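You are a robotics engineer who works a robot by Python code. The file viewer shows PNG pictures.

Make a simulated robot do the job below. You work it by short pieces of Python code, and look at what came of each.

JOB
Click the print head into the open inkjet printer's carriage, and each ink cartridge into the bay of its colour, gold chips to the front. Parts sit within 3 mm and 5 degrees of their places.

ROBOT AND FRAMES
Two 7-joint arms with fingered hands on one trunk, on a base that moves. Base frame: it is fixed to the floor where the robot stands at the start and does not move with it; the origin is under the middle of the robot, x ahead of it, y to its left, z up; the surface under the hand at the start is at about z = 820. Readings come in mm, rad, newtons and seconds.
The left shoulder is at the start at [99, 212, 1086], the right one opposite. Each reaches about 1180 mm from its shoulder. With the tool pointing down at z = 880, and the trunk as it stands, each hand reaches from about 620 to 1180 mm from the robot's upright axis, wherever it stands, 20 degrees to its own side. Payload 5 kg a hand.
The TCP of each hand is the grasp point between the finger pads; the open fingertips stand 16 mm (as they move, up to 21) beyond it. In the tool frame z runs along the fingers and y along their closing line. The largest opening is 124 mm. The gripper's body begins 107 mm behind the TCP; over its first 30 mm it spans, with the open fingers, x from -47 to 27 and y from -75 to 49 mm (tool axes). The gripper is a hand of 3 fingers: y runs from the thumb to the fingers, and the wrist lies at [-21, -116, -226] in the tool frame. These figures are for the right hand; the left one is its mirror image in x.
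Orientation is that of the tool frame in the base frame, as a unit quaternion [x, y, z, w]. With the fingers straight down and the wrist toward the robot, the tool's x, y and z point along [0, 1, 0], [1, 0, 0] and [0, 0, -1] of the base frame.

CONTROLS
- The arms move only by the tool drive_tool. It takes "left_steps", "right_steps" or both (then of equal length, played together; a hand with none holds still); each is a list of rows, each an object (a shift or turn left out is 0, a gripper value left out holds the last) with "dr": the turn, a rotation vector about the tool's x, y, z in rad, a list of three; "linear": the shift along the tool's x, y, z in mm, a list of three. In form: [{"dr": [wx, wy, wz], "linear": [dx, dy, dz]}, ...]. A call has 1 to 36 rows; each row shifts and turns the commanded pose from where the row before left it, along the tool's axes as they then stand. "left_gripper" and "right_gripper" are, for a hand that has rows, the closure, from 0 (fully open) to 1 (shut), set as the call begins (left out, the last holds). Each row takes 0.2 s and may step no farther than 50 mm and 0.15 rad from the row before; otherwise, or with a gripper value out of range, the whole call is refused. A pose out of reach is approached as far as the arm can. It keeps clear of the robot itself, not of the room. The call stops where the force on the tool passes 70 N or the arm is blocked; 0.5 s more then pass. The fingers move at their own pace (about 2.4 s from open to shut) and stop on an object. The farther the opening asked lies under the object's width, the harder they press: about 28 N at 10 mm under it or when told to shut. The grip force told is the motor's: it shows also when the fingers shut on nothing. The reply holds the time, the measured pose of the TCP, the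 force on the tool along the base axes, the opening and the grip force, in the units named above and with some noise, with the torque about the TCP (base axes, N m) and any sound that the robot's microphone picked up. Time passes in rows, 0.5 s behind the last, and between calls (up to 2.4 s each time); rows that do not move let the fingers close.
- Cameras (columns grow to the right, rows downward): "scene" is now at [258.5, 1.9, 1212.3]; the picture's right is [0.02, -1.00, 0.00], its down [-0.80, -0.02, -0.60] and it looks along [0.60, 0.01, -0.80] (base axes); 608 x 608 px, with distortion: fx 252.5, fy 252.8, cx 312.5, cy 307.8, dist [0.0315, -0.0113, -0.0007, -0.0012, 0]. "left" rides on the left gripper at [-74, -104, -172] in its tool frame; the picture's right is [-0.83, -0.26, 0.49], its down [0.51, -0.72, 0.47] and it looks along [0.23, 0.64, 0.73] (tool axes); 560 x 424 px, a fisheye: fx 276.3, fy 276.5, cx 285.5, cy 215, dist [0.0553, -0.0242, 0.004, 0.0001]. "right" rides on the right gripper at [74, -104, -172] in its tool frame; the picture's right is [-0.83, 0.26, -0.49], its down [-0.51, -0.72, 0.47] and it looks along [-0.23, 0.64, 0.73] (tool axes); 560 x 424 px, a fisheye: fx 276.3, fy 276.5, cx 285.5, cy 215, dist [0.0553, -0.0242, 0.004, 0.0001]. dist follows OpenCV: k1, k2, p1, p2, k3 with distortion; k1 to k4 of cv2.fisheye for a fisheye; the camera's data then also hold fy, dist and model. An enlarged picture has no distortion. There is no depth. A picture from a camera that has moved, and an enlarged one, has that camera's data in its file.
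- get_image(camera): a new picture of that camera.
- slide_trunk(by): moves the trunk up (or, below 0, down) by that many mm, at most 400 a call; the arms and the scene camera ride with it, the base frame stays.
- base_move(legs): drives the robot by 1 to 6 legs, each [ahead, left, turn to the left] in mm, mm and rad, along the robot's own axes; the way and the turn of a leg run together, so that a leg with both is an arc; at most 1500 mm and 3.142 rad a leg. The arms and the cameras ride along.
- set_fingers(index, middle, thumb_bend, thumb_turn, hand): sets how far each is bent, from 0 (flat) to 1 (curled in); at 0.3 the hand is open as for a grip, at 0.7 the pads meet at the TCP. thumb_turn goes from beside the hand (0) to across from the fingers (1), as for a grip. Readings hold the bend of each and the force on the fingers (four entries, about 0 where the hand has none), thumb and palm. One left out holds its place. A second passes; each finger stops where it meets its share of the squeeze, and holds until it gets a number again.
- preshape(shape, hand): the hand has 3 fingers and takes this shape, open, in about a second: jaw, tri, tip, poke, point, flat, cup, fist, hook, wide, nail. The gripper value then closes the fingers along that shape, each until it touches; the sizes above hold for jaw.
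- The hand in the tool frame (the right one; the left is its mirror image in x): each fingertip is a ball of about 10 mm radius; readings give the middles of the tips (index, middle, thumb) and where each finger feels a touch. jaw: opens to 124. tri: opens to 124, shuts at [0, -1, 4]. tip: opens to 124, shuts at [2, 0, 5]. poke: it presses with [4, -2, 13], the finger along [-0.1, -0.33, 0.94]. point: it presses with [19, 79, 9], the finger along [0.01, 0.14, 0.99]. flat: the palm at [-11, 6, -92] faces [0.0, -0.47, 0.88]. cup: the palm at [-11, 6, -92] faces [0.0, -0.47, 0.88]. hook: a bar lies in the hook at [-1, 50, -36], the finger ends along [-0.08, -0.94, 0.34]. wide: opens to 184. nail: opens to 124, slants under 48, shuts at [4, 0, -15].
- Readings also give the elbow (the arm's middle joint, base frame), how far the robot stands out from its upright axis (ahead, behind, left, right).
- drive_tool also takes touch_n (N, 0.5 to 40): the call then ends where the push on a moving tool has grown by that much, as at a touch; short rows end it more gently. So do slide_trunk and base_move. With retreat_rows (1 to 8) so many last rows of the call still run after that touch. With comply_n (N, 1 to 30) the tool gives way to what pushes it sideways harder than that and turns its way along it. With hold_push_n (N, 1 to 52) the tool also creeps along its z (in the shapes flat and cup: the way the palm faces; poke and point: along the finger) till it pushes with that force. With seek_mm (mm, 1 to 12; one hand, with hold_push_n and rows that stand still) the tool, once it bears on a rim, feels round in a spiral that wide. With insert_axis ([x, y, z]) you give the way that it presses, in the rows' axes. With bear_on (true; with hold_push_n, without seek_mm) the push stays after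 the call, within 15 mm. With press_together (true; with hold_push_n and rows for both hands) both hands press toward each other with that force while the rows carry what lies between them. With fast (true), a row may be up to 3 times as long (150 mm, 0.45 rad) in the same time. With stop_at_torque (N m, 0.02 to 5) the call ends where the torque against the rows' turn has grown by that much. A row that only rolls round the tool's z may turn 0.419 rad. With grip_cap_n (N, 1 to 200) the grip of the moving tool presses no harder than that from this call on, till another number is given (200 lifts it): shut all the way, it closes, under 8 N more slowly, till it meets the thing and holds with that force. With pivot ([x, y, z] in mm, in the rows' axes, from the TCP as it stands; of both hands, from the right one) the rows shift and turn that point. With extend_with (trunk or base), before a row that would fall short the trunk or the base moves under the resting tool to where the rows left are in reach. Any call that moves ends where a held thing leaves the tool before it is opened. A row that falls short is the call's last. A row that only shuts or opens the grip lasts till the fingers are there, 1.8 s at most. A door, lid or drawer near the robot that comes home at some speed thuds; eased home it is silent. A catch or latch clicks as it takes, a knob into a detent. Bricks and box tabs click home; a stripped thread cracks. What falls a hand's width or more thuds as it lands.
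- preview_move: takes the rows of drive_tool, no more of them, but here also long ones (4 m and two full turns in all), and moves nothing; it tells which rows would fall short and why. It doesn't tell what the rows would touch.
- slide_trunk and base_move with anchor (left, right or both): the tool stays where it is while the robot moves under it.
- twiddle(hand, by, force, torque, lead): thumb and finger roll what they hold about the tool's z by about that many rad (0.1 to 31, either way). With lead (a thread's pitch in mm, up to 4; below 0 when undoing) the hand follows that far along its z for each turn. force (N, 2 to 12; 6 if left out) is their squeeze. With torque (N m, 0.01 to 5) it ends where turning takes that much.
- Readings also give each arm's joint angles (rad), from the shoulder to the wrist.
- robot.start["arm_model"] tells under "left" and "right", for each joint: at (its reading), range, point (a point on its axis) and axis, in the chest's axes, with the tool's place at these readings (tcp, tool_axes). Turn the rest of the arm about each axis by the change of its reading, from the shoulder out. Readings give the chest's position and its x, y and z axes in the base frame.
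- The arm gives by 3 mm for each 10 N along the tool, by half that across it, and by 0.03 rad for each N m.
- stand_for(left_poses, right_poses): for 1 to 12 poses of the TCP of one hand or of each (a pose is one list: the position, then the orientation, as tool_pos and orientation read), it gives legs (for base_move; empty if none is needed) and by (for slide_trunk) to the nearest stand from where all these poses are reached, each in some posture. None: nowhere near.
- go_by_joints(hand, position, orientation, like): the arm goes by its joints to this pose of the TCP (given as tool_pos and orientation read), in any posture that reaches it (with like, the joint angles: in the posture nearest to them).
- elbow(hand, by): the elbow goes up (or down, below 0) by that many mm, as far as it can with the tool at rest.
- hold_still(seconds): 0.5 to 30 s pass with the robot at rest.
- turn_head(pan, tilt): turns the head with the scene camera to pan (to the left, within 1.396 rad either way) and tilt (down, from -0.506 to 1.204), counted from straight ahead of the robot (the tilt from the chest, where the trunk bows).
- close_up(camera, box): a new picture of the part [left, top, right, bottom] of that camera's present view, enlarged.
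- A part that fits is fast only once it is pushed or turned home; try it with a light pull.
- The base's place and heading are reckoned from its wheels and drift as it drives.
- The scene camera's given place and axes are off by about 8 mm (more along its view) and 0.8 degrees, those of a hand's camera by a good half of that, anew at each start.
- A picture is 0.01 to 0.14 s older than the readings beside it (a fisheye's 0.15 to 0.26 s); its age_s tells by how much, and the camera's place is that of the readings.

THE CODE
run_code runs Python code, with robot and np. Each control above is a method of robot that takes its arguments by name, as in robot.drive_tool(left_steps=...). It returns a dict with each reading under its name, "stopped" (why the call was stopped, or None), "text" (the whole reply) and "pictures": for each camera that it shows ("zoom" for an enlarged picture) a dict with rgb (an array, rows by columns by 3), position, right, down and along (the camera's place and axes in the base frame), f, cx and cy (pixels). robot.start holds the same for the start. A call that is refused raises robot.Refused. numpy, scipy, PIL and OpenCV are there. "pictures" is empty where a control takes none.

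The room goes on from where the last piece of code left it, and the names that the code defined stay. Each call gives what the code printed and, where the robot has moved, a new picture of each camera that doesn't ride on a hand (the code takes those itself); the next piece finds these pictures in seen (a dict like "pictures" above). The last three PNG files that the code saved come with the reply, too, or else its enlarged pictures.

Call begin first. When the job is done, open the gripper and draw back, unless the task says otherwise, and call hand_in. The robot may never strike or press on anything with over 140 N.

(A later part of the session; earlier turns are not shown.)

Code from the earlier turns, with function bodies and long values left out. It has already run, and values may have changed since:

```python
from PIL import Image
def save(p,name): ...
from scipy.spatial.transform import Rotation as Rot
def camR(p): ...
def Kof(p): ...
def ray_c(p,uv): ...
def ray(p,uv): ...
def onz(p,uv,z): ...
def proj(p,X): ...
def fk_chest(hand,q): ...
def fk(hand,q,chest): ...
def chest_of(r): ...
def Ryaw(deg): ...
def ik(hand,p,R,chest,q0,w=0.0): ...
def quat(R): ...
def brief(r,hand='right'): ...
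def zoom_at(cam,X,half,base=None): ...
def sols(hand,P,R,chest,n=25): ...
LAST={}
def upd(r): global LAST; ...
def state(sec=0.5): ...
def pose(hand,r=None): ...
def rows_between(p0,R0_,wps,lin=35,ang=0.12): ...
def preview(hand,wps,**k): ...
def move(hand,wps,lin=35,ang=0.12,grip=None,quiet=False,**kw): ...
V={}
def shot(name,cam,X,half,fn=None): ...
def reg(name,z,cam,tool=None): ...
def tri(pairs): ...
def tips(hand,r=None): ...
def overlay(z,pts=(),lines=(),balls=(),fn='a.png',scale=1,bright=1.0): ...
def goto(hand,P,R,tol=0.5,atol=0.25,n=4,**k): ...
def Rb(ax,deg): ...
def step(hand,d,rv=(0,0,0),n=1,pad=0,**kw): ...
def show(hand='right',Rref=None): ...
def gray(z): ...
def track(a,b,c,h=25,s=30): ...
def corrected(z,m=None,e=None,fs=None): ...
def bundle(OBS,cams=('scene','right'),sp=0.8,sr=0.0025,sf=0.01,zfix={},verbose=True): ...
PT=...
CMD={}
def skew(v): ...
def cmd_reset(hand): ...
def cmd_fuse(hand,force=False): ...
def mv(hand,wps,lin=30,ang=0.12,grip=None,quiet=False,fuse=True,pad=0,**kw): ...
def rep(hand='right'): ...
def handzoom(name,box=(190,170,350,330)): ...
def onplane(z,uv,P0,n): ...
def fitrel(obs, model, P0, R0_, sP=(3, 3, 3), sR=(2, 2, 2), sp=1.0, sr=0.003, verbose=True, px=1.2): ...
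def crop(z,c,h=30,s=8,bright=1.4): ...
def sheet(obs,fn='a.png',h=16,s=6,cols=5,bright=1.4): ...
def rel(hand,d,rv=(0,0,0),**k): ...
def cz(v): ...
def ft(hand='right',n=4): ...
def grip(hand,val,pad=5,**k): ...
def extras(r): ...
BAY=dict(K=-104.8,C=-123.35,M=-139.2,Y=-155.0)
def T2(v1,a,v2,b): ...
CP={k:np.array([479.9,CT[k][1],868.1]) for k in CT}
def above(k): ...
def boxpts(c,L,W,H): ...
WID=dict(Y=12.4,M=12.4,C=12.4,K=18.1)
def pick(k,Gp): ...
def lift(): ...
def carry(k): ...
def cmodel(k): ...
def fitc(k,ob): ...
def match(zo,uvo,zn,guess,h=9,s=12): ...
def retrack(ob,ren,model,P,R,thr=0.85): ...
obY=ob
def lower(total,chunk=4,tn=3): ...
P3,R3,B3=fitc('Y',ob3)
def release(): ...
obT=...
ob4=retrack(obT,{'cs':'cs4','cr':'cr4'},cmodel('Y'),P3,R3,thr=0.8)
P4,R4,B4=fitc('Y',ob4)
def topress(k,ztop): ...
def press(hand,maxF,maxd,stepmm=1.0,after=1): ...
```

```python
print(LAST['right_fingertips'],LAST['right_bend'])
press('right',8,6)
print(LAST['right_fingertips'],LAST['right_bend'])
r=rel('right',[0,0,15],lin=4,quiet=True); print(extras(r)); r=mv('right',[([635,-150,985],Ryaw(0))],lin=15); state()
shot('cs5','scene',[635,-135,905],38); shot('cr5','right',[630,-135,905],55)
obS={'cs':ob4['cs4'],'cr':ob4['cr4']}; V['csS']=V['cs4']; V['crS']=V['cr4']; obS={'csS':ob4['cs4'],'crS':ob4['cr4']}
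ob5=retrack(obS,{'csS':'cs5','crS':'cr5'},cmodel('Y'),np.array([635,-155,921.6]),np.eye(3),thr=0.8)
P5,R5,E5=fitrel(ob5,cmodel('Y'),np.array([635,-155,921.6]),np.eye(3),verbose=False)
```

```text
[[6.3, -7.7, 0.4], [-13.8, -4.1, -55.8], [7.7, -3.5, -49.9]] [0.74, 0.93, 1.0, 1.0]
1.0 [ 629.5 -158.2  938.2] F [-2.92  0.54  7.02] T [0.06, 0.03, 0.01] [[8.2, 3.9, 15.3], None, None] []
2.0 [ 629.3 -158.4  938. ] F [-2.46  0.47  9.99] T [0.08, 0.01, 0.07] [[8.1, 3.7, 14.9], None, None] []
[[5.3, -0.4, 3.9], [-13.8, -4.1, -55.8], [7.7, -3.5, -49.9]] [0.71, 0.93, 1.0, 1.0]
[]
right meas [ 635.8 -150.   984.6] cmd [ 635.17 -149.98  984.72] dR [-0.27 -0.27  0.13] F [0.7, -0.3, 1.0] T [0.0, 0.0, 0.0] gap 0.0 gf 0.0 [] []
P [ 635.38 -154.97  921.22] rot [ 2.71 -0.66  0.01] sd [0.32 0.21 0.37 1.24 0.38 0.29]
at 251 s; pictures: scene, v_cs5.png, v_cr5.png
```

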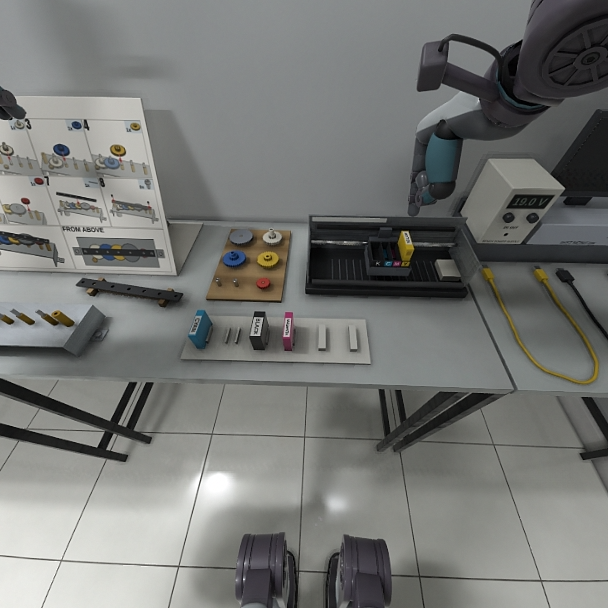

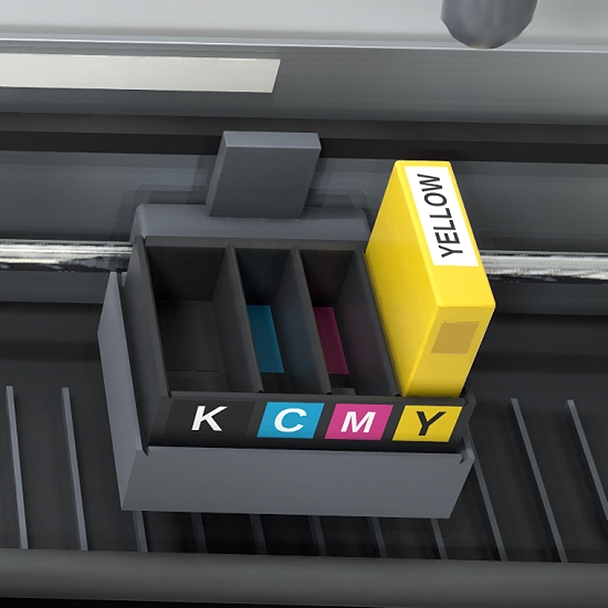

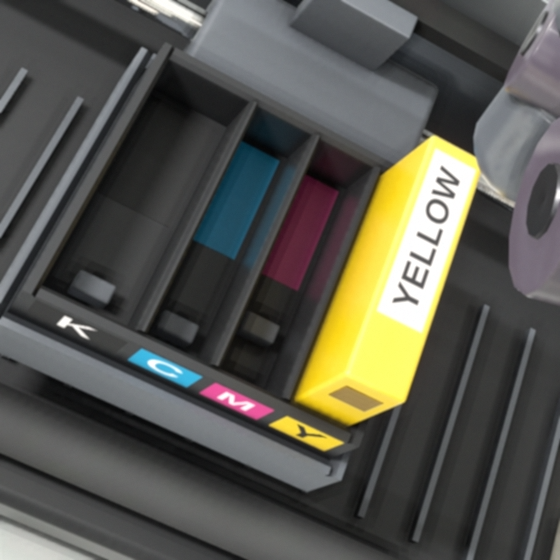

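```python
def totip():
    r=upd(robot.preshape(shape='tip',hand='right')); 
def pulltest(k,dy=0.0):
    Gp=np.array([635.7,BAY[k]-0.3+dy,910.5])
    r=mv('right',[(Gp+[0,0,60],Ryaw(0))],grip=0.54,lin=15,pad=5,quiet=True)
    r=mv('right',[(Gp+[0,0,40],Ryaw(0))],lin=10,quiet=True)
    r=mv('right',[(Gp+[0,0,28],Ryaw(0))],lin=6,touch_n=2.5,quiet=True)
    r=mv('right',[(Gp,Ryaw(0))],lin=3,touch_n=2.5)
    if r['stopped']: return
    r=grip('right',0.76,grip_cap_n=10,pad=6)
    F0,T0=ft(n=2); print('F0',F0)
    shot('p0','scene',[635,-135,905],38)
    for i in range(5):
        r=rel('right',[0,0,0.8],lin=1,pad=3,quiet=True); Fm=np.array(r['right_mean force']); print(i,pose('right')[0],Fm,r['right_touch'],extras(r))
        if Fm[2]<-3: break
    shot('p1','scene',[635,-135,905],38)
    Image.fromarray(np.hstack([V['p0']['rgb'],V['p1']['rgb']])).save('a.png')
    r=rel('right',[0,0,-0.8*(i+1)],lin=1,pad=2)
totip(); pulltest('Y',dy=1.0)
```

```text
right meas [ 635.3 -153.8  912.6] cmd [ 635.62 -154.2   910.97] dR [ 0.07  0.07 -0.07] F [0.2, -0.6, -0.4] T [0.0, 0.0, 0.01] gap 56.6 gf 0.1 [] []
right meas [ 635.3 -153.8  912.4] cmd [ 635.62 -154.2   910.97] dR [ 0.07  0.07 -0.07] F [-0.9, -0.9, 0.3] T [-0.04, 0.01, 0.02] gap 46.7 gf 9.5 [] []
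    [8.8, 0.0, 0.0, 0.1, 9.6, 0.0] [[-0.1, 31.8, 5.0], [-12.9, -4.2, -71.1], [-0.2, -35.2, 4.4]] [[-0.6, 25.3, 5.1], None, [-0.3, -27.4, 3.9]]
F0 [-0.61  0.55 -0.07]
0 [ 635.3 -153.8  912.5] [-0.73  0.31 -0.03] [[-0.1, 25.4, 4.8], None, [-0.2, -26.8, 4.1]] []
1 [ 635.4 -153.8  912.8] [-0.39  0.11 -2.01] [[0.0, 25.2, 4.4], None, [0.0, -27.4, 4.2]] []
2 [ 635.4 -153.9  913. ] [-1.35  0.51 -3.23] [[0.2, 25.8, 5.3], None, [-0.6, -26.3, 4.0]] []
right meas [ 635.4 -153.8  912.5] cmd [ 635.62 -154.2   910.97] dR [ 0.07  0.07 -0.15] F [-0.5, 0.5, 0.0] T [-0.02, 0.0, -0.02] gap 46.2 gf 9.8 [] []
at 265 s; pictures: scene, v_p0.png, v_p1.png, a.png
```

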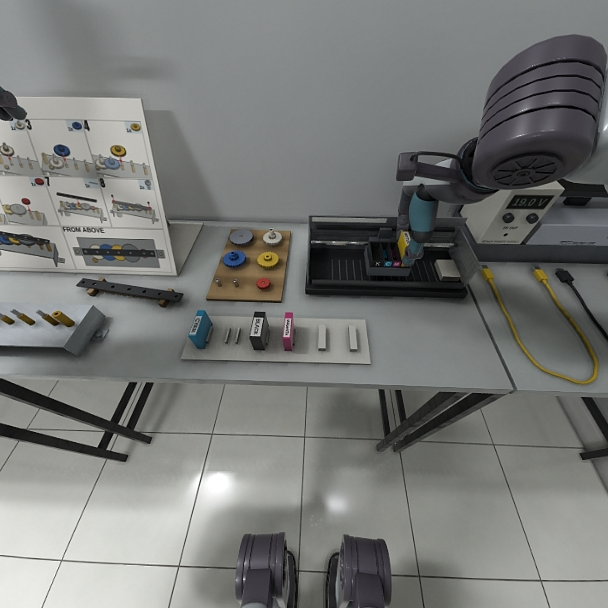

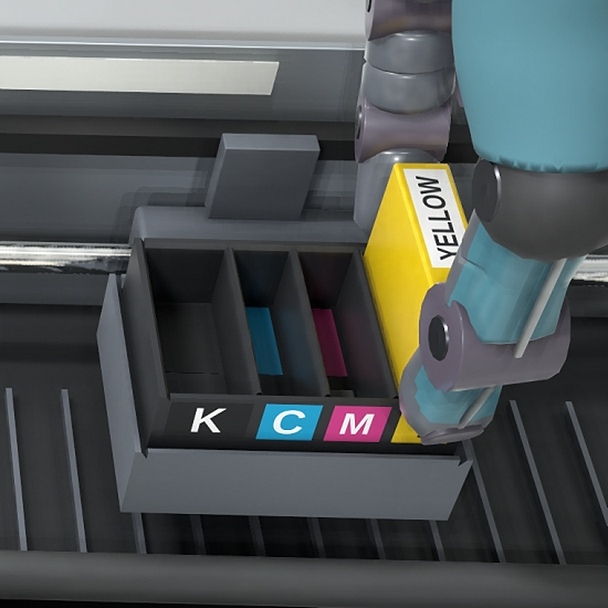

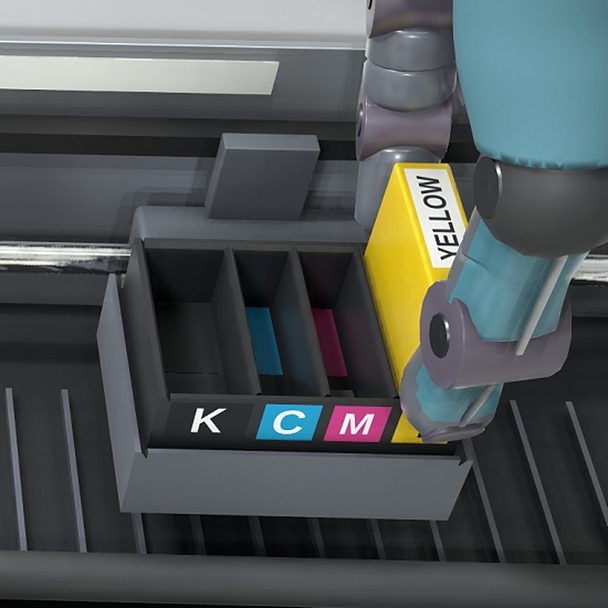

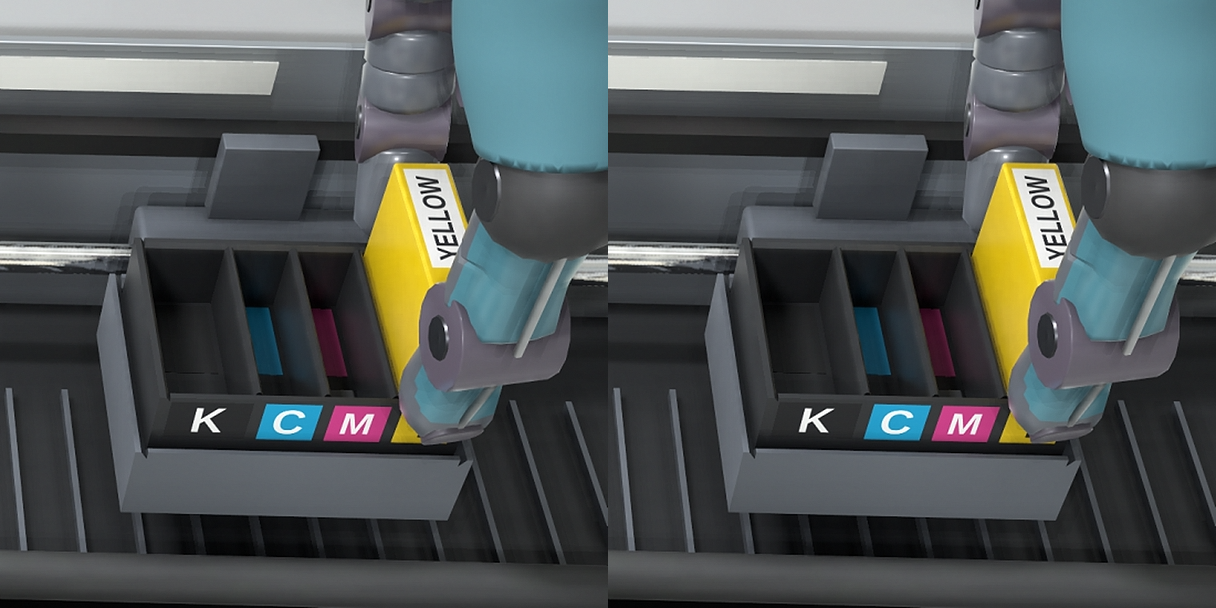

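```python
release()
r=mv('right',[([630,-145,995],Ryaw(0)),([610,-120,1000],Ryaw(35)),([550,-60,1000],Ryaw(95))])
Gp=above('M')
def lookpick(k):
    z=shot('t','scene',CP[k]+[0,0,5],45); overlay(z,balls=tips('right')[[0,2]],pts=boxpts(CP[k],50.7,WID[k],43.3),fn='a.png')
    z=shot('t2','right',CP[k]+[0,0,5],70); overlay(z,balls=tips('right')[[0,2]],pts=boxpts(CP[k],50.7,WID[k],43.3),fn='b.png')
    Image.fromarray(np.hstack([np.array(Image.open('a.png')),np.array(Image.open('b.png').resize((608,608)))])).save('c.png')
lookpick('M')
```

```text
right meas [ 635.5 -153.9  912.8] cmd [ 635.62 -154.2   910.97] dR [ 0.07  0.07 -0.07] F [-0.7, -0.3, 0.1] T [-0.01, 0.01, 0.02] gap 54.9 gf 0.0 [] []
    [0.0, 0.0, 0.0, 0.0, 0.0, 0.0] [[0.9, 36.7, 5.3], [-13.0, -5.0, -56.9], [0.1, -38.9, 3.8]] None
[]
right meas [ 636.6 -155.2  941.1] cmd [ 635.62 -154.2   940.97] dR [ 0.07  0.07 -0.07] F [0.1, 0.2, 1.1] T [-0.02, 0.01, 0.0] gap 54.9 gf 0.0 [] []
right meas [ 635.5 -154.3  969.8] cmd [ 635.6  -154.24  970.64] dR [ 0.12  0.12 -0.06] F [-0.6, 0.5, 0.1] T [-0.02, -0.01, -0.03] gap 54.9 gf 0.0 [] []
right meas [ 548.7  -61.4 1000. ] cmd [ 549.6   -60.43 1000.  ] dR [-0.1   0.09 -0.17] F [0.3, 0.0, 0.4] T [-0.04, 0.0, -0.01] gap 54.9 gf 0.0 [] []
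right meas [480.9  55.5 945.4] cmd [479.88  54.65 945.23] dR [0.12 0.13 0.04] F [-0.5, 0.3, 0.0] T [-0.02, 0.01, 0.0] gap 60.9 gf 0.1 [] []
right meas [481.3  55.5 918.2] cmd [479.86  54.53 919.49] dR [ 0.01  0.15 -0.04] F [-0.1, 0.5, -0.6] T [0.01, -0.02, 0.02] gap 60.9 gf 0.1 [] []
right meas [480.6  54.  904.2] cmd [479.58  54.13 903.32] dR [ 0.2   0.07 -0.13] F [-1.2, 0.8, -0.5] T [0.01, -0.03, 0.01] gap 60.9 gf 0.0 [] []
right meas [479.2  53.9 891.2] cmd [479.24  54.09 891.05] dR [ 0.07  0.07 -0.14] F [-0.3, 0.2, -0.7] T [-0.01, 0.0, 0.02] gap 60.9 gf 0.1 [] []
[2.166, 0.4, -1.471, 1.958, 2.224, -1.648, -1.527] [[-0.1, 40.6, 5.2], [-13.0, -5.0, -56.9], [-0.2, -43.0, 4.0]]
at 280 s; pictures: scene, v_t2.png, b.png, c.png
```

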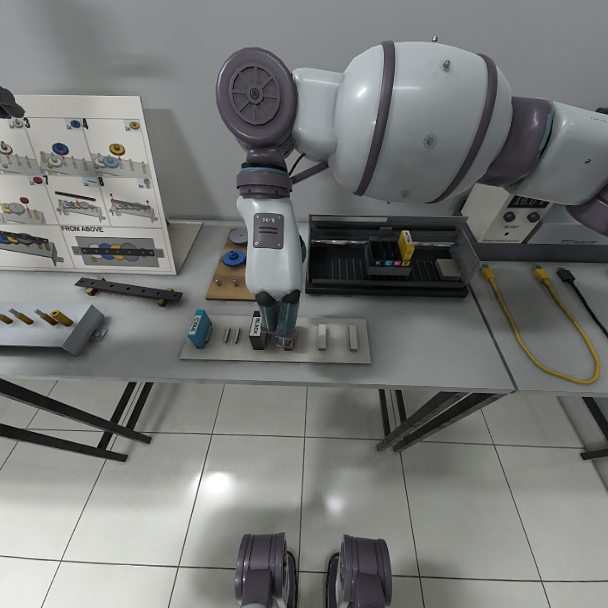

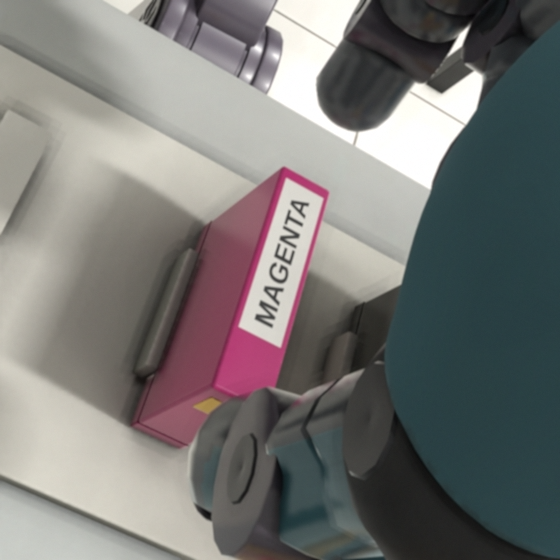

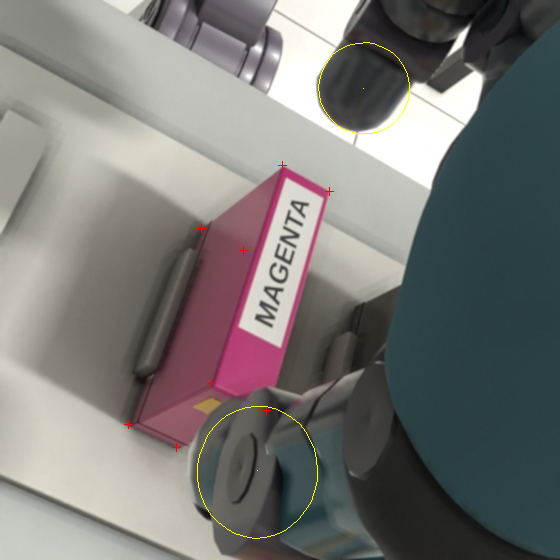

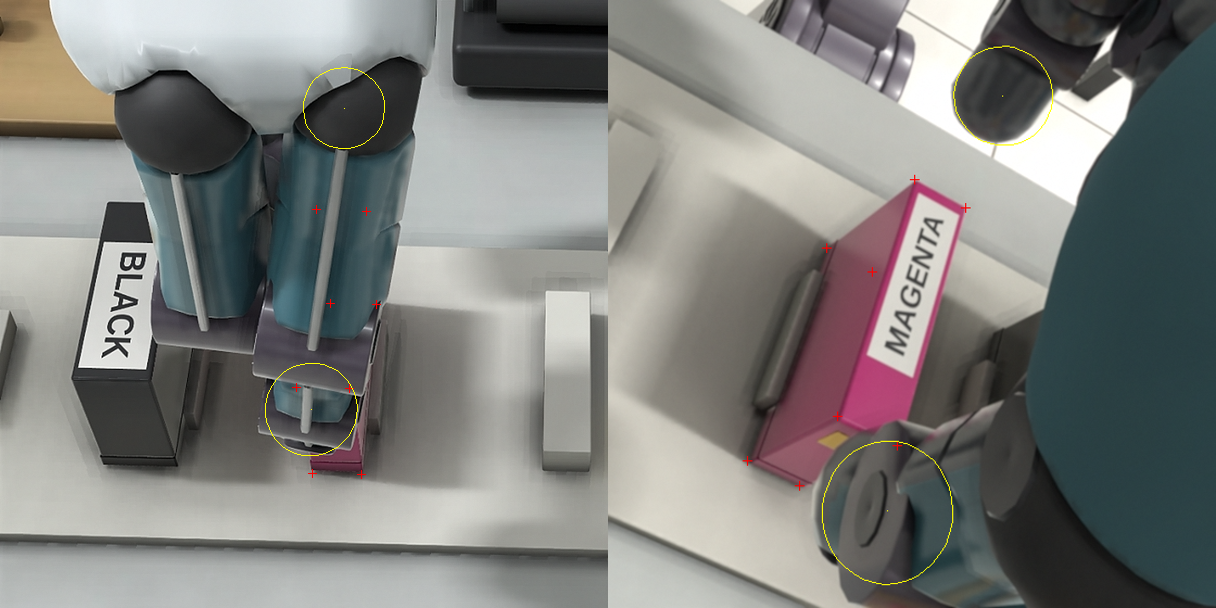

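```python
def fetch(k,Gp,dy):
    if not pick(k,Gp+[0,dy,0]): return
    g0=handzoom('g0',(200,190,330,320))
    lift(); carry(k)
    r=mv('right',[(np.array([635.6,BAY[k]+0.5,945]),Ryaw(0))],lin=6,touch_n=2.5)
    if r['stopped']: return
    r=mv('right',[(np.array([635.6,BAY[k]+0.5,934]),Ryaw(0))],lin=3,touch_n=2.5); state()
    g2=handzoom('g2',(200,190,330,320)); Image.fromarray(np.hstack([g0['rgb'],g2['rgb']])).save('a.png')
    shot('cs'+k,'scene',[635,-128,912],38); shot('cr'+k,'right',[630,BAY[k]+14,908],65)
fetch('M',Gp,1.0)
```

```text
right meas [478.4  54.9 869.7] cmd [479.09  55.1  869.15] dR [ 0.14 -0.01 -0.14] F [0.1, -0.7, -0.6] T [0.0, 0.03, 0.02] gap 60.9 gf 0.1 [] []
right meas [478.3  55.  854.6] cmd [479.08  55.11 854.93] dR [ 0.14 -0.   -0.14] F [-1.4, 0.3, -0.5] T [0.0, -0.01, 0.0] gap 60.9 gf 0.0 [] []
right meas [478.3  55.1 854.6] cmd [479.08  55.11 854.93] dR [ 0.14 -0.   -0.14] F [0.2, 0.2, 0.2] T [0.03, 0.0, -0.03] gap 49.0 gf 9.9 [] []
    [9.2, 0.1, 0.1, 0.1, 9.2, 0.0] [[0.3, 32.6, 4.4], [-13.1, -2.8, -72.0], [-0.1, -34.4, 3.3]] [[-0.6, 26.6, 5.0], None, [-0.1, -25.6, 2.9]]
right meas [478.2  55.1 854.6] cmd [479.08  55.11 854.93] dR [ 0.14 -0.   -0.14] F [-0.1, 1.0, 0.2] T [0.01, 0.0, 0.02] gap 49.0 gf 9.4 [] []
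right meas [478.2  55.3 871.2] cmd [479.08  55.11 870.93] dR [ 0.14 -0.   -0.14] F [0.3, -0.1, 0.1] T [0.03, 0.0, -0.03] gap 49.0 gf 10.1 [] []
right meas [478.5  52.5 950.3] cmd [478.91  54.43 950.76] dR [-0.16 -0.13 -0.12] F [0.0, 0.4, 0.2] T [-0.03, -0.03, 0.01] gap 49.0 gf 10.1 [] []
right meas [ 634.8 -138.2  996.2] cmd [ 635.03 -139.16  995.42] dR [ 0.28 -0.11 -0.27] F [0.3, 0.0, -0.4] T [0.01, -0.01, 0.01] gap 47.6 gf 10.3 [] []
right meas [ 635.2 -139.8  976.5] cmd [ 635.26 -139.58  975.42] dR [ 0.15 -0.12  0.  ] F [1.4, 0.3, -0.4] T [-0.02, 0.02, 0.01] gap 47.6 gf 9.6 [] []
right meas [ 636.  -139.7  960.8] cmd [ 635.46 -139.54  961.71] dR [ 0.13 -0.14 -0.  ] F [0.4, 0.3, -0.5] T [0.0, 0.01, -0.02] gap 47.6 gf 9.9 [] []
[2.555, 0.96, -1.71, 2.32, 1.183, -1.414, 1.405] [[-0.4, 32.3, 3.5], [-13.1, -2.8, -72.0], [-0.4, -33.8, 3.5]] [[0.6, 25.9, 4.9], None, [-0.2, -25.8, 4.1]]
right meas [ 636.2 -137.3  945.3] cmd [ 635.74 -138.41  945.06] dR [ 0.14 -0.14 -0.01] F [-0.2, -0.8, -0.3] T [0.01, 0.0, 0.02] gap 45.7 gf 10.1 [] []
right meas [ 634.7 -138.7  933.4] cmd [ 635.44 -138.69  933.89] dR [ 0.14 -0.14  0.  ] F [0.5, -0.3, -0.7] T [0.0, -0.02, 0.01] gap 45.7 gf 9.9 [] []
at 300 s; pictures: scene, a.png, v_csM.png, v_crM.png
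```

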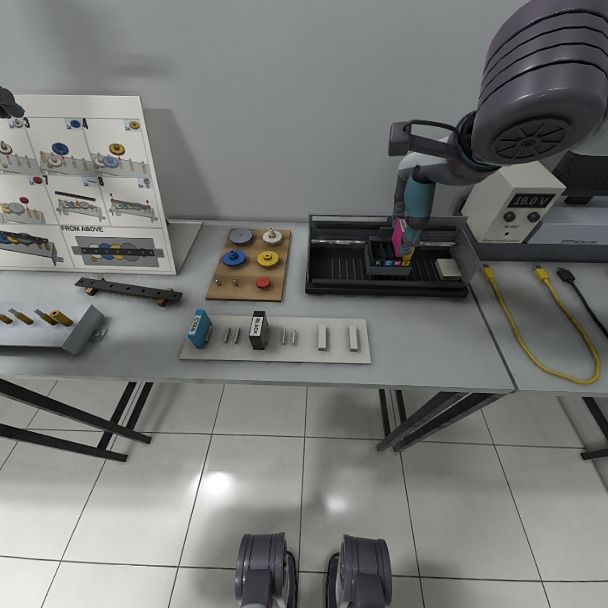

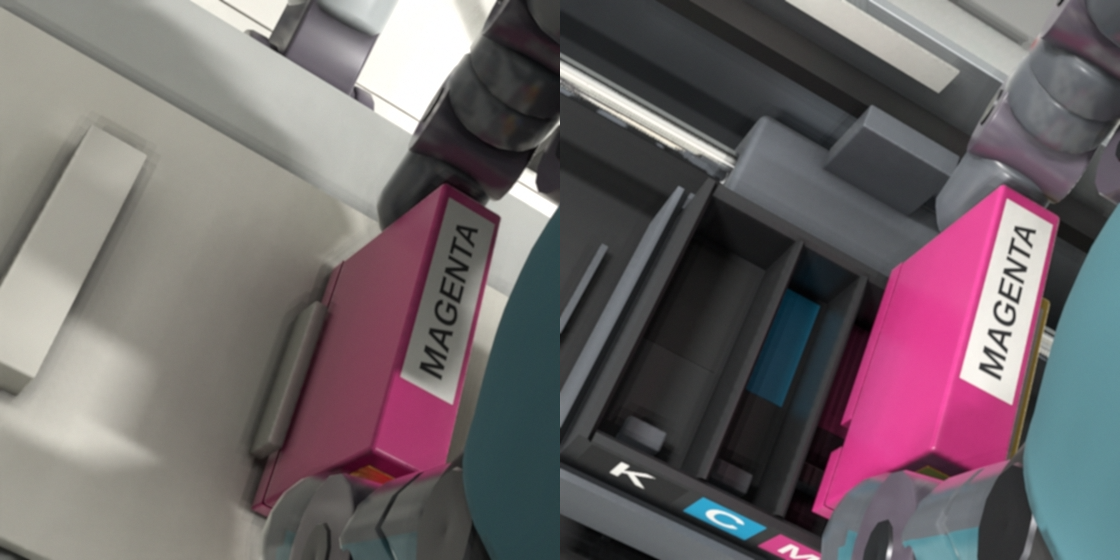

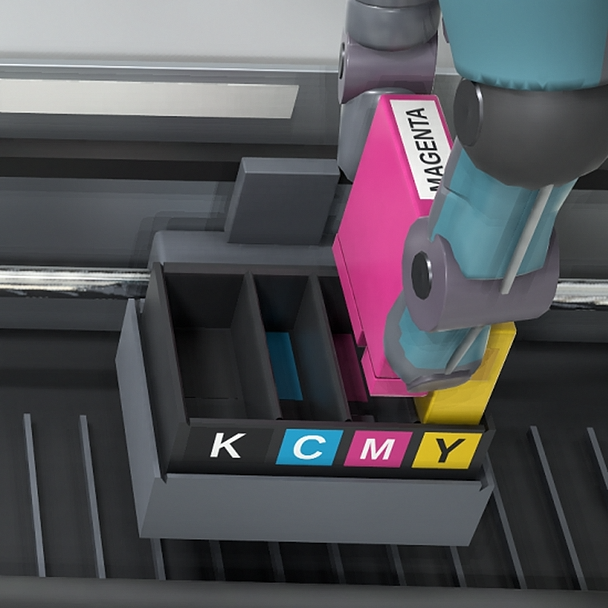

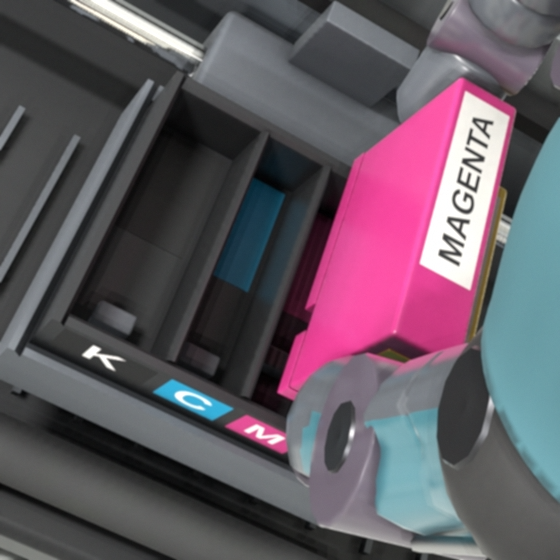

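```python
obF={'cs':{k:v for k,v in obY['cs'].items() if k in PT},'cr':{k:v for k,v in obY['cr'].items() if k in PT and k not in('T_fr','D1','D2','D3','LC_tl')}}
def measure(k,ps,pr,fn='a.png'):
    ob=retrack(obF,{'cs':'cs'+k,'cr':'cr'+k},{},None,None,thr=0.88)
    ob['cs'+k].update(ps); ob['cr'+k].update(pr)
    sheet({'cs'+k:ps,'cr'+k:pr},h=12,s=6,cols=8,bright=1.2,fn=fn)
    return ob,fitc(k,ob)
obM,(P,R,B)=measure('M',dict(t_fl=(382,95),t_fr=(438,96),l_fl=(389,99),l_fr=(434,101),l_nl=(420,199),b_nl=(369,394),b_fl=(332,247)),
   dict(t_fl=(463,78),t_fr=(517,110),l_fl=(466,91),l_fr=(510,116),l_nl=(420,263),l_nr=(469,291),t_nl=(392,333),b_nl=(277,393),b_fl=(356,157)))
```

```text
csM {'C_fl': (-0.8, 0.1), 'Cb_nl': (0.1, -0.3), 'Cb_nr': (-0.7, -1.2), 'T_fl': (0.6, -0.1), 'S_fl': (-0.5, 0.6), 'D1': (0.3, -0.2), 'D2': (0.2, 0.1), 'LC_tl': (0.2, 0.2), 'LC_tr': (-0.5, 0.0), 'LC_br': (-0.5, -0.5), 'LC_bl': (-0.4, 0.4), 'LM_br': (-0.1, 1.6), 'LY_bl': (0.5, 1.4), 'LY_tr': (1.0, -0.5), 'LY_br': (0.1, -0.1), 't_fl': (0.1, -2.0), 't_fr': (-0.6, -2.1), 'l_fl': (0.8, 0.4), 'l_fr': (0.1, -0.8), 'l_nl': (-0.2, 1.4), 'b_nl': (-0.3, -0.4), 'b_fl': (0.4, 2.1)}
crM {'C_fl': (-0.3, -1.1), 'LC_tr': (1.1, 1.2), 'LC_br': (1.6, 0.1), 'LC_bl': (-1.1, 1.2), 'LM_tl': (-1.6, -0.6), 'LM_br': (2.8, -0.4), 'LM_bl': (-0.8, -0.9), 't_fl': (-0.0, -0.5), 't_fr': (0.4, -0.6), 'l_fl': (-0.0, 0.2), 'l_fr': (-0.2, 0.7), 'l_nl': (-0.9, 1.4), 'l_nr': (0.1, -0.1), 't_nl': (0.6, -0.2), 'b_nl': (0.7, -4.1), 'b_fl': (-1.7, 4.2)}
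P [ 635.48 -140.47  945.65] rot [ 0.19 -0.71  0.45] sd [0.36 0.23 0.4  0.26 0.32 0.22]
bottom centre [ 636.02 -140.32  902.35] to go [-1.02  1.12 -6.15] TCP cmd [ 635.44 -138.69  933.89]
at 300 s; pictures: a.png
```

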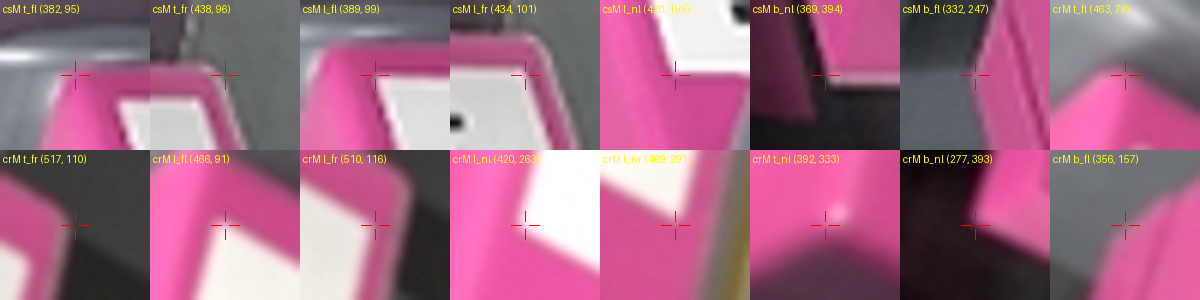

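```python
def adjust(k,ob,P,R,B,dz=-3,rv=None):
    e=np.degrees(Rot.from_matrix(R).as_rotvec())
    if rv is None: rv=(-e[0]*0.7,-(e[1]+0.66)*0.7,-e[2]*0.8)
    d=np.array([635.75-B[0],BAY[k]-B[1],dz]); d[:2]-=np.cross(np.radians(rv),[0,0,-30.2])[:2]
    r=rel('right',d,rv=rv,lin=2,touch_n=2.5); state()
    shot('cs2','scene',[635,-128,912],38); shot('cr2','right',[630,BAY[k]+14,908],65)
    ob2=retrack(ob,{'cs'+k:'cs2','cr'+k:'cr2'},cmodel(k),P+d,Rot.from_rotvec(np.radians(rv)).as_matrix()@R)
    P,R,E=fitrel(ob2,cmodel(k),P+d,np.eye(3),sR=(3,3,3),verbose=False); B=P+R@[0,0,-43.3]
    print({v:len(o) for v,o in ob2.items()},'bottom',B,'to go',np.array([635.75,BAY[k],896.2])-B); return P,R,B
P,R,B=adjust('M',obM,P,R,B)
```

```text
right meas [ 634.8 -137.7  931.5] cmd [ 635.19 -137.5   930.89] dR [-0.29  0.39  0.28] F [0.0, -0.3, 0.1] T [0.02, -0.02, -0.01] gap 45.7 gf 9.8 [] []
P [ 635.54 -139.09  942.7 ] rot [-0.59 -0.3   0.28] sd [0.37 0.24 0.42 0.28 0.37 0.23]
{'cs2': 22, 'cr2': 15} bottom [ 635.77 -139.54  899.4 ] to go [-0.02  0.34 -3.2 ]
at 302 s; pictures: scene, v_cs2.png, v_cr2.png
```

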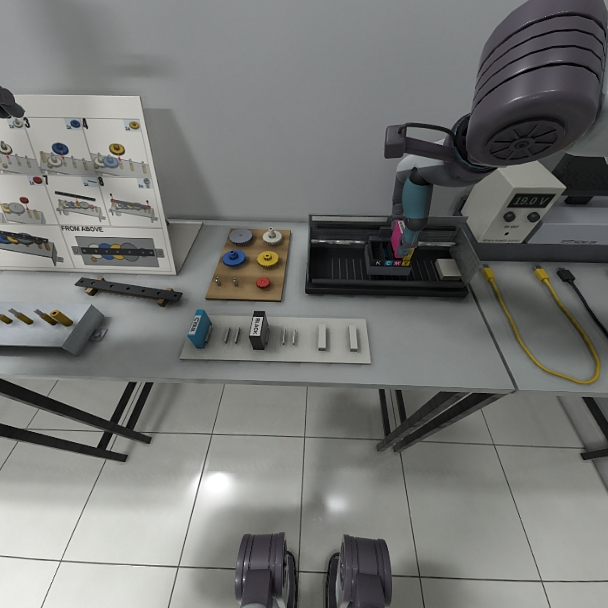

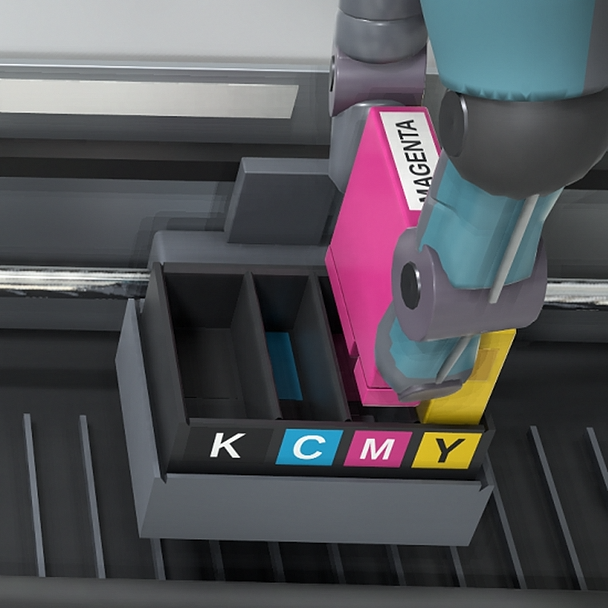

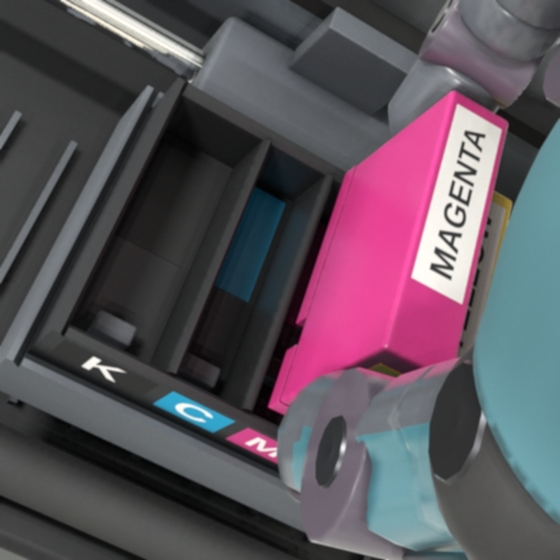

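```python
lower(20)
shot('cs3','scene',[635,-128,912],38); shot('cr3','right',[630,-128,905],65)
print(LAST['right_touch'])
```

```text
4 meas [ 635.7 -138.1  926.4] cmd [ 635.19 -137.5   926.89] F [0.15, 0.17, 0.15] T [-0.01, -0.02, 0.03] [8.7, 0.0, 0.1, 0.1, 8.7, 0.0] []
8 meas [ 634.4 -137.3  923.6] cmd [ 635.19 -137.5   922.89] F [-0.21, 0.05, -0.2] T [0.01, 0.01, 0.0] [8.8, 0.0, 0.0, 0.0, 8.8, 0.0] []
12 meas [ 635.3 -137.7  920.4] cmd [ 635.19 -137.5   920.4 ] F [-0.38, 0.4, 3.23] T [-0.01, 0.01, -0.03] [9.1, 0.0, 0.0, 0.0, 9.0, 0.1] ["stopped in row 6 (right hand): the force on the tool changed by as much as was asked; the commanded pose now lies on the row's line, as far along as the tool got"]
[[-0.2, 25.7, 4.6], None, [0.1, -26.1, 4.6]]
at 306 s; pictures: scene, v_cs3.png, v_cr3.png
```

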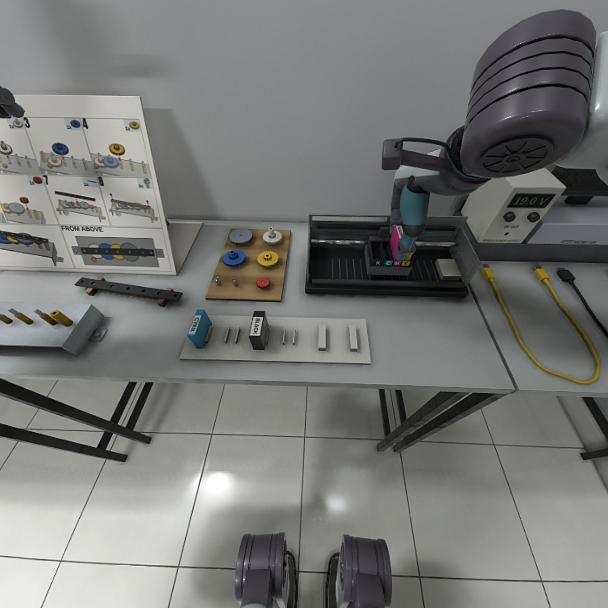

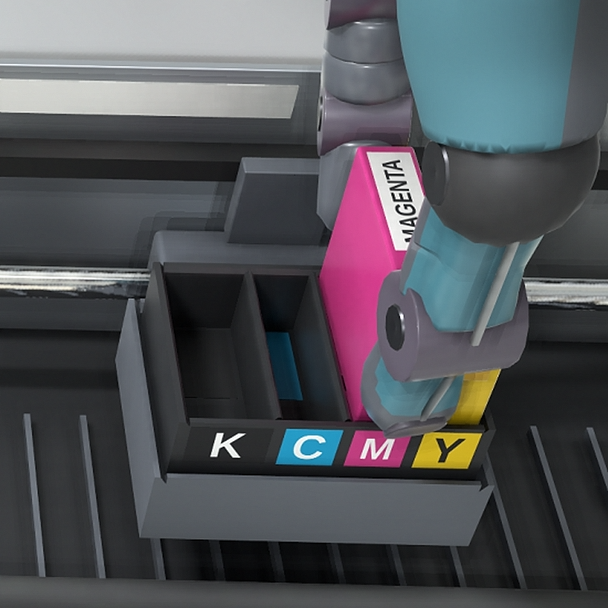

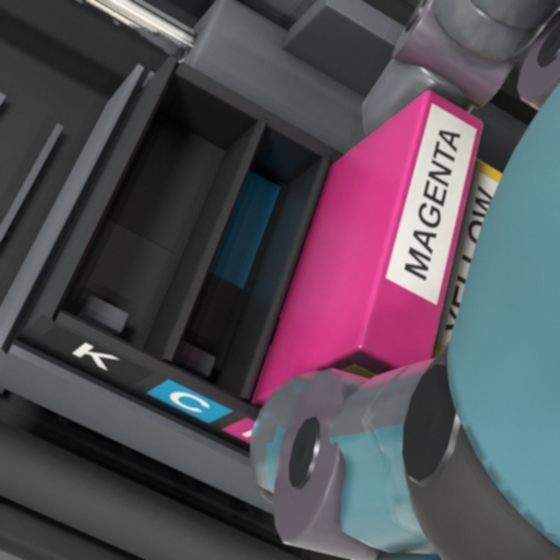

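```python
press('right',9,14,after=0)
shot('cs3','scene',[635,-128,912],38); shot('cr3','right',[630,-128,905],65)
```

```text
1.0 [ 635.3 -137.7  920.2] F [0.07 0.42 2.06] T [0.01, 0.0, 0.01] [[-0.1, 26.0, 4.2], None, [0.4, -26.7, 3.1]] []
2.0 [ 635.4 -138.1  918.2] F [0.61 0.18 2.31] T [-0.01, 0.0, 0.02] [[0.5, 26.2, 5.1], None, [-0.5, -26.1, 3.9]] []
3.0 [ 635.7 -137.8  917.7] F [0.23 0.17 2.38] T [0.05, -0.04, 0.03] [[-0.3, 27.6, 4.5], None, [0.2, -25.3, 3.7]] []
4.0 [ 636.9 -137.5  916.6] F [ 0.76 -0.42  2.54] T [-0.01, 0.03, 0.0] [[-0.4, 26.7, 4.9], None, [-0.5, -25.2, 4.1]] []
5.0 [ 636.9 -137.5  916.3] F [ 0.51 -0.37  2.11] T [-0.01, -0.04, -0.01] [[0.3, 26.3, 4.9], None, [-0.1, -25.6, 3.6]] []
6.0 [ 635.  -137.3  915.6] F [0.77 0.58 3.13] T [-0.02, -0.06, 0.02] [[0.2, 26.9, 5.4], None, [1.0, -24.8, 2.6]] []
7.0 [ 635.  -137.2  915.1] F [1.   0.4  3.46] T [-0.01, -0.01, -0.01] [[-0.4, 27.4, 5.3], None, [0.5, -24.7, 2.8]] []
8.0 [ 635.  -138.6  914.6] F [0.25 0.07 3.86] T [-0.02, -0.04, -0.03] [[0.0, 27.7, 5.0], None, [-0.2, -26.2, 2.8]] []
9.0 [ 635.1 -138.5  913.5] F [ 0.52 -0.04  5.54] T [0.03, 0.0, -0.05] [[0.1, 27.1, 4.3], None, [0.0, -25.2, 2.1]] []
10.0 [ 635.1 -138.8  913.1] F [0.73 0.19 6.34] T [-0.01, -0.01, -0.03] [[0.0, 27.4, 4.7], None, [-0.4, -25.1, 3.0]] []
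11.0 [ 636.2 -138.   913.9] F [ 0.7  -0.5   7.74] T [-0.01, -0.04, -0.03] [[0.4, 27.0, 5.1], None, [0.6, -24.8, 2.8]] []
12.0 [ 635.5 -137.4  911.4] F [0.73 0.62 8.38] T [-0.05, -0.01, -0.01] [[-0.2, 26.8, 5.4], None, [-0.1, -24.7, 2.8]] []
13.0 [ 635.6 -137.9  910. ] F [0.7  0.23 7.49] T [0.01, 0.0, 0.01] [[-0.6, 26.6, 4.8], None, [0.1, -25.4, 2.8]] []
14.0 [ 634.  -138.3  909.8] F [ 0.65 -0.66  6.95] T [-0.03, -0.03, -0.04] [[0.2, 27.1, 5.3], None, [-0.3, -25.6, 3.5]] ['heard: snap']
at 316 s; pictures: scene, v_cs3.png, v_cr3.png
```

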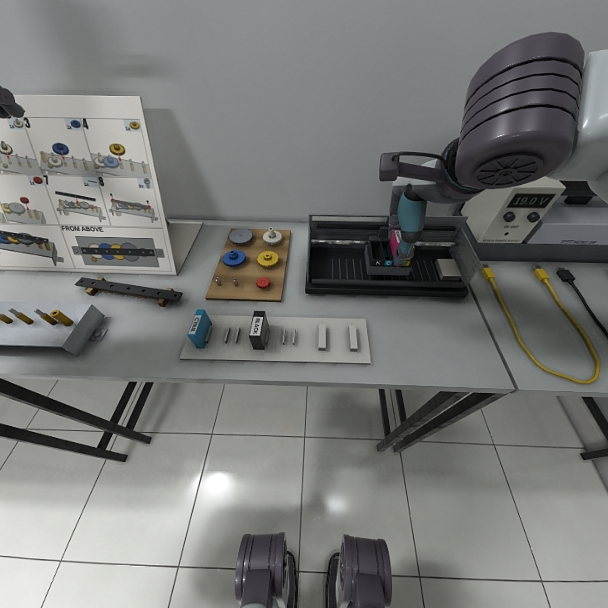

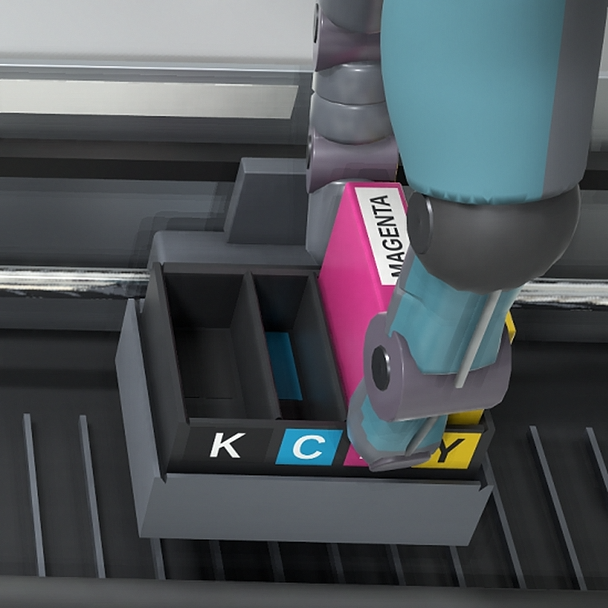

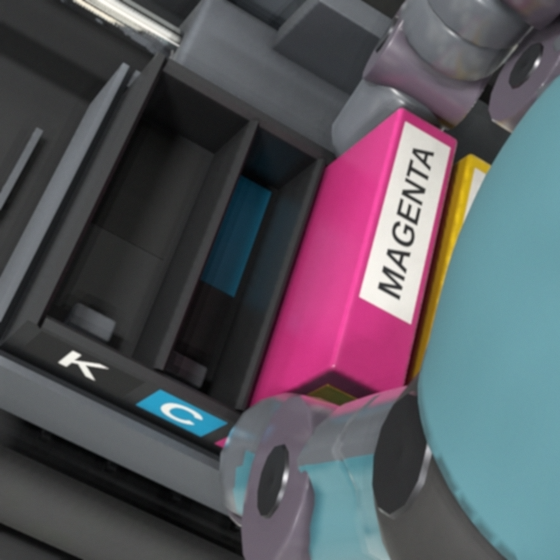

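```python
def pullcheck():
    n0=None
    for i in range(12):
        r=rel('right',[0,0,0.8],lin=1,pad=3,quiet=True); Fm=np.array(r['right_mean force']); print(i,pose('right')[0],Fm,extras(r))
        if n0 is None and Fm[2]<0.5: n0=i
        if Fm[2]<-2.7: break
    r=rel('right',[0,0,-0.8*max(1,i-n0)],lin=1,pad=2)
def seatcheck(k):
    state(); shot('cs5','scene',[635,-135,905],38); shot('cr5','right',[630,-128,908],58)
pullcheck(); release(); seatcheck('M')
```

```text
0 [ 634.  -138.3  909.8] [ 0.55 -0.01  7.06] []
1 [ 634.3 -138.3  910. ] [ 1.45 -0.38  5.53] []
2 [ 634.4 -138.4  910.2] [ 0.99 -0.19  3.4 ] []
3 [ 634.4 -138.4  910.2] [ 1.28 -0.29  2.97] []
4 [ 635.8 -137.   909.8] [ 0.72 -0.44  0.98] []
5 [ 635.5 -137.   910. ] [ 2.42 -0.32 -1.24] []
6 [ 635.7 -137.   910.1] [ 0.94  0.44 -1.8 ] []
7 [ 635.2 -136.7  911.3] [-0.36 -0.01 -4.91] []
right meas [ 635.3 -136.7  910.9] cmd [ 635.19 -137.5   911.2 ] dR [-0.21  0.31  0.2 ] F [-0.7, 0.0, -0.6] T [0.03, -0.02, 0.03] gap 46.6 gf 10.1 [] []
right meas [ 635.2 -136.7  911.3] cmd [ 635.19 -137.5   911.2 ] dR [-0.21  0.31  0.2 ] F [0.1, 0.3, -0.3] T [-0.03, 0.0, 0.0] gap 55.6 gf 0.1 [] []
    [0.0, 0.0, 0.1, 0.0, 0.0, 0.0] [[0.4, 37.1, 5.1], [-12.9, -4.1, -56.7], [-0.3, -39.5, 4.5]] None
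[]
right meas [ 635.8 -138.6  942.1] cmd [ 635.19 -137.5   941.2 ] dR [-0.29  0.23  0.2 ] F [-0.5, 0.4, 0.2] T [0.02, -0.04, 0.02] gap 55.6 gf 0.0 [] []
right meas [ 636.1 -137.7  970.5] cmd [ 635.52 -137.54  970.71] dR [-0.17  0.23  0.16] F [-0.7, -0.3, -0.5] T [-0.02, 0.0, -0.02] gap 55.6 gf 0.1 [] []
at 329 s; pictures: scene, v_cs5.png, v_cr5.png
```

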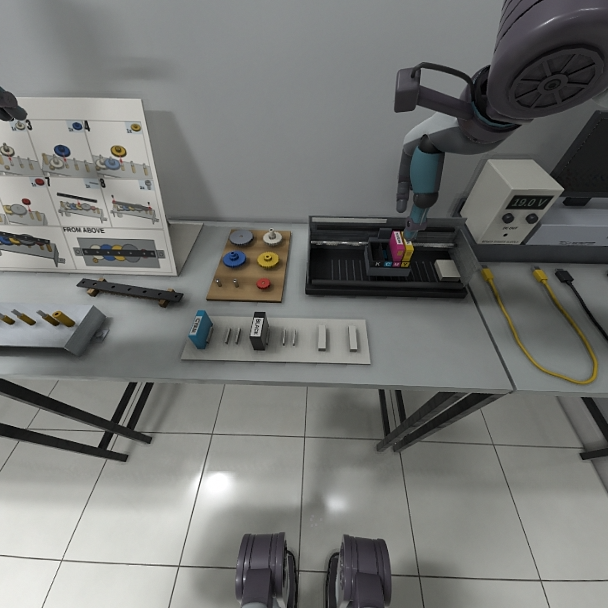

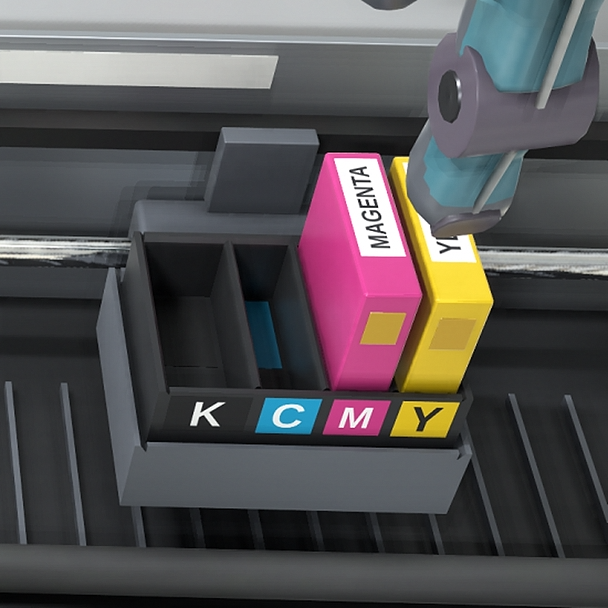

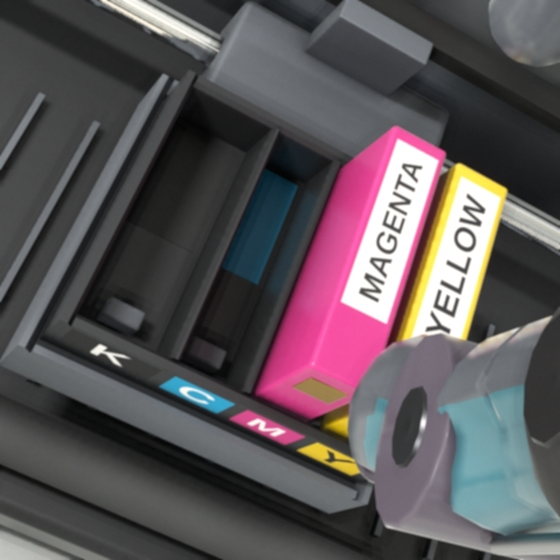

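```python
r=mv('right',[([630,-140,995],Ryaw(0)),([610,-120,1000],Ryaw(35)),([550,-50,1000],Ryaw(95))])
Gp=above('C'); lookpick('C')
```

```text
right meas [ 550.1  -49.3 1000.1] cmd [ 550.    -49.76 1000.01] dR [-0.36  0.16  0.3 ] F [0.0, -0.1, -0.5] T [-0.02, 0.02, 0.02] gap 55.6 gf 0.0 [] []
right meas [478.1 202.4 944.3] cmd [478.72 202.56 944.76] dR [ 0.08  0.31 -0.03] F [-0.7, -0.4, 0.2] T [-0.05, 0.01, -0.03] gap 61.1 gf 0.0 [] []
right meas [479.2 202.9 917.9] cmd [479.19 202.74 919.32] dR [0.09 0.07 0.13] F [-0.1, -0.2, 0.0] T [0.0, -0.01, 0.01] gap 61.1 gf 0.1 [] []
right meas [478.9 201.7 903.6] cmd [479.12 202.46 903.17] dR [0.07 0.06 0.13] F [0.0, -0.2, 0.1] T [0.06, 0.0, 0.01] gap 61.1 gf 0.0 [] []
right meas [479.1 201.6 891. ] cmd [479.19 202.48 891.01] dR [0.07 0.07 0.14] F [-0.5, -0.9, -0.7] T [0.01, 0.04, -0.02] gap 61.1 gf 0.0 [] []
[2.166, 0.086, -1.484, 1.7, 2.196, -1.618, -1.487] [[0.5, 39.9, 5.2], [-12.9, -4.1, -56.7], [0.4, -42.2, 4.7]]
at 339 s; pictures: scene, v_t2.png, b.png, c.png
```

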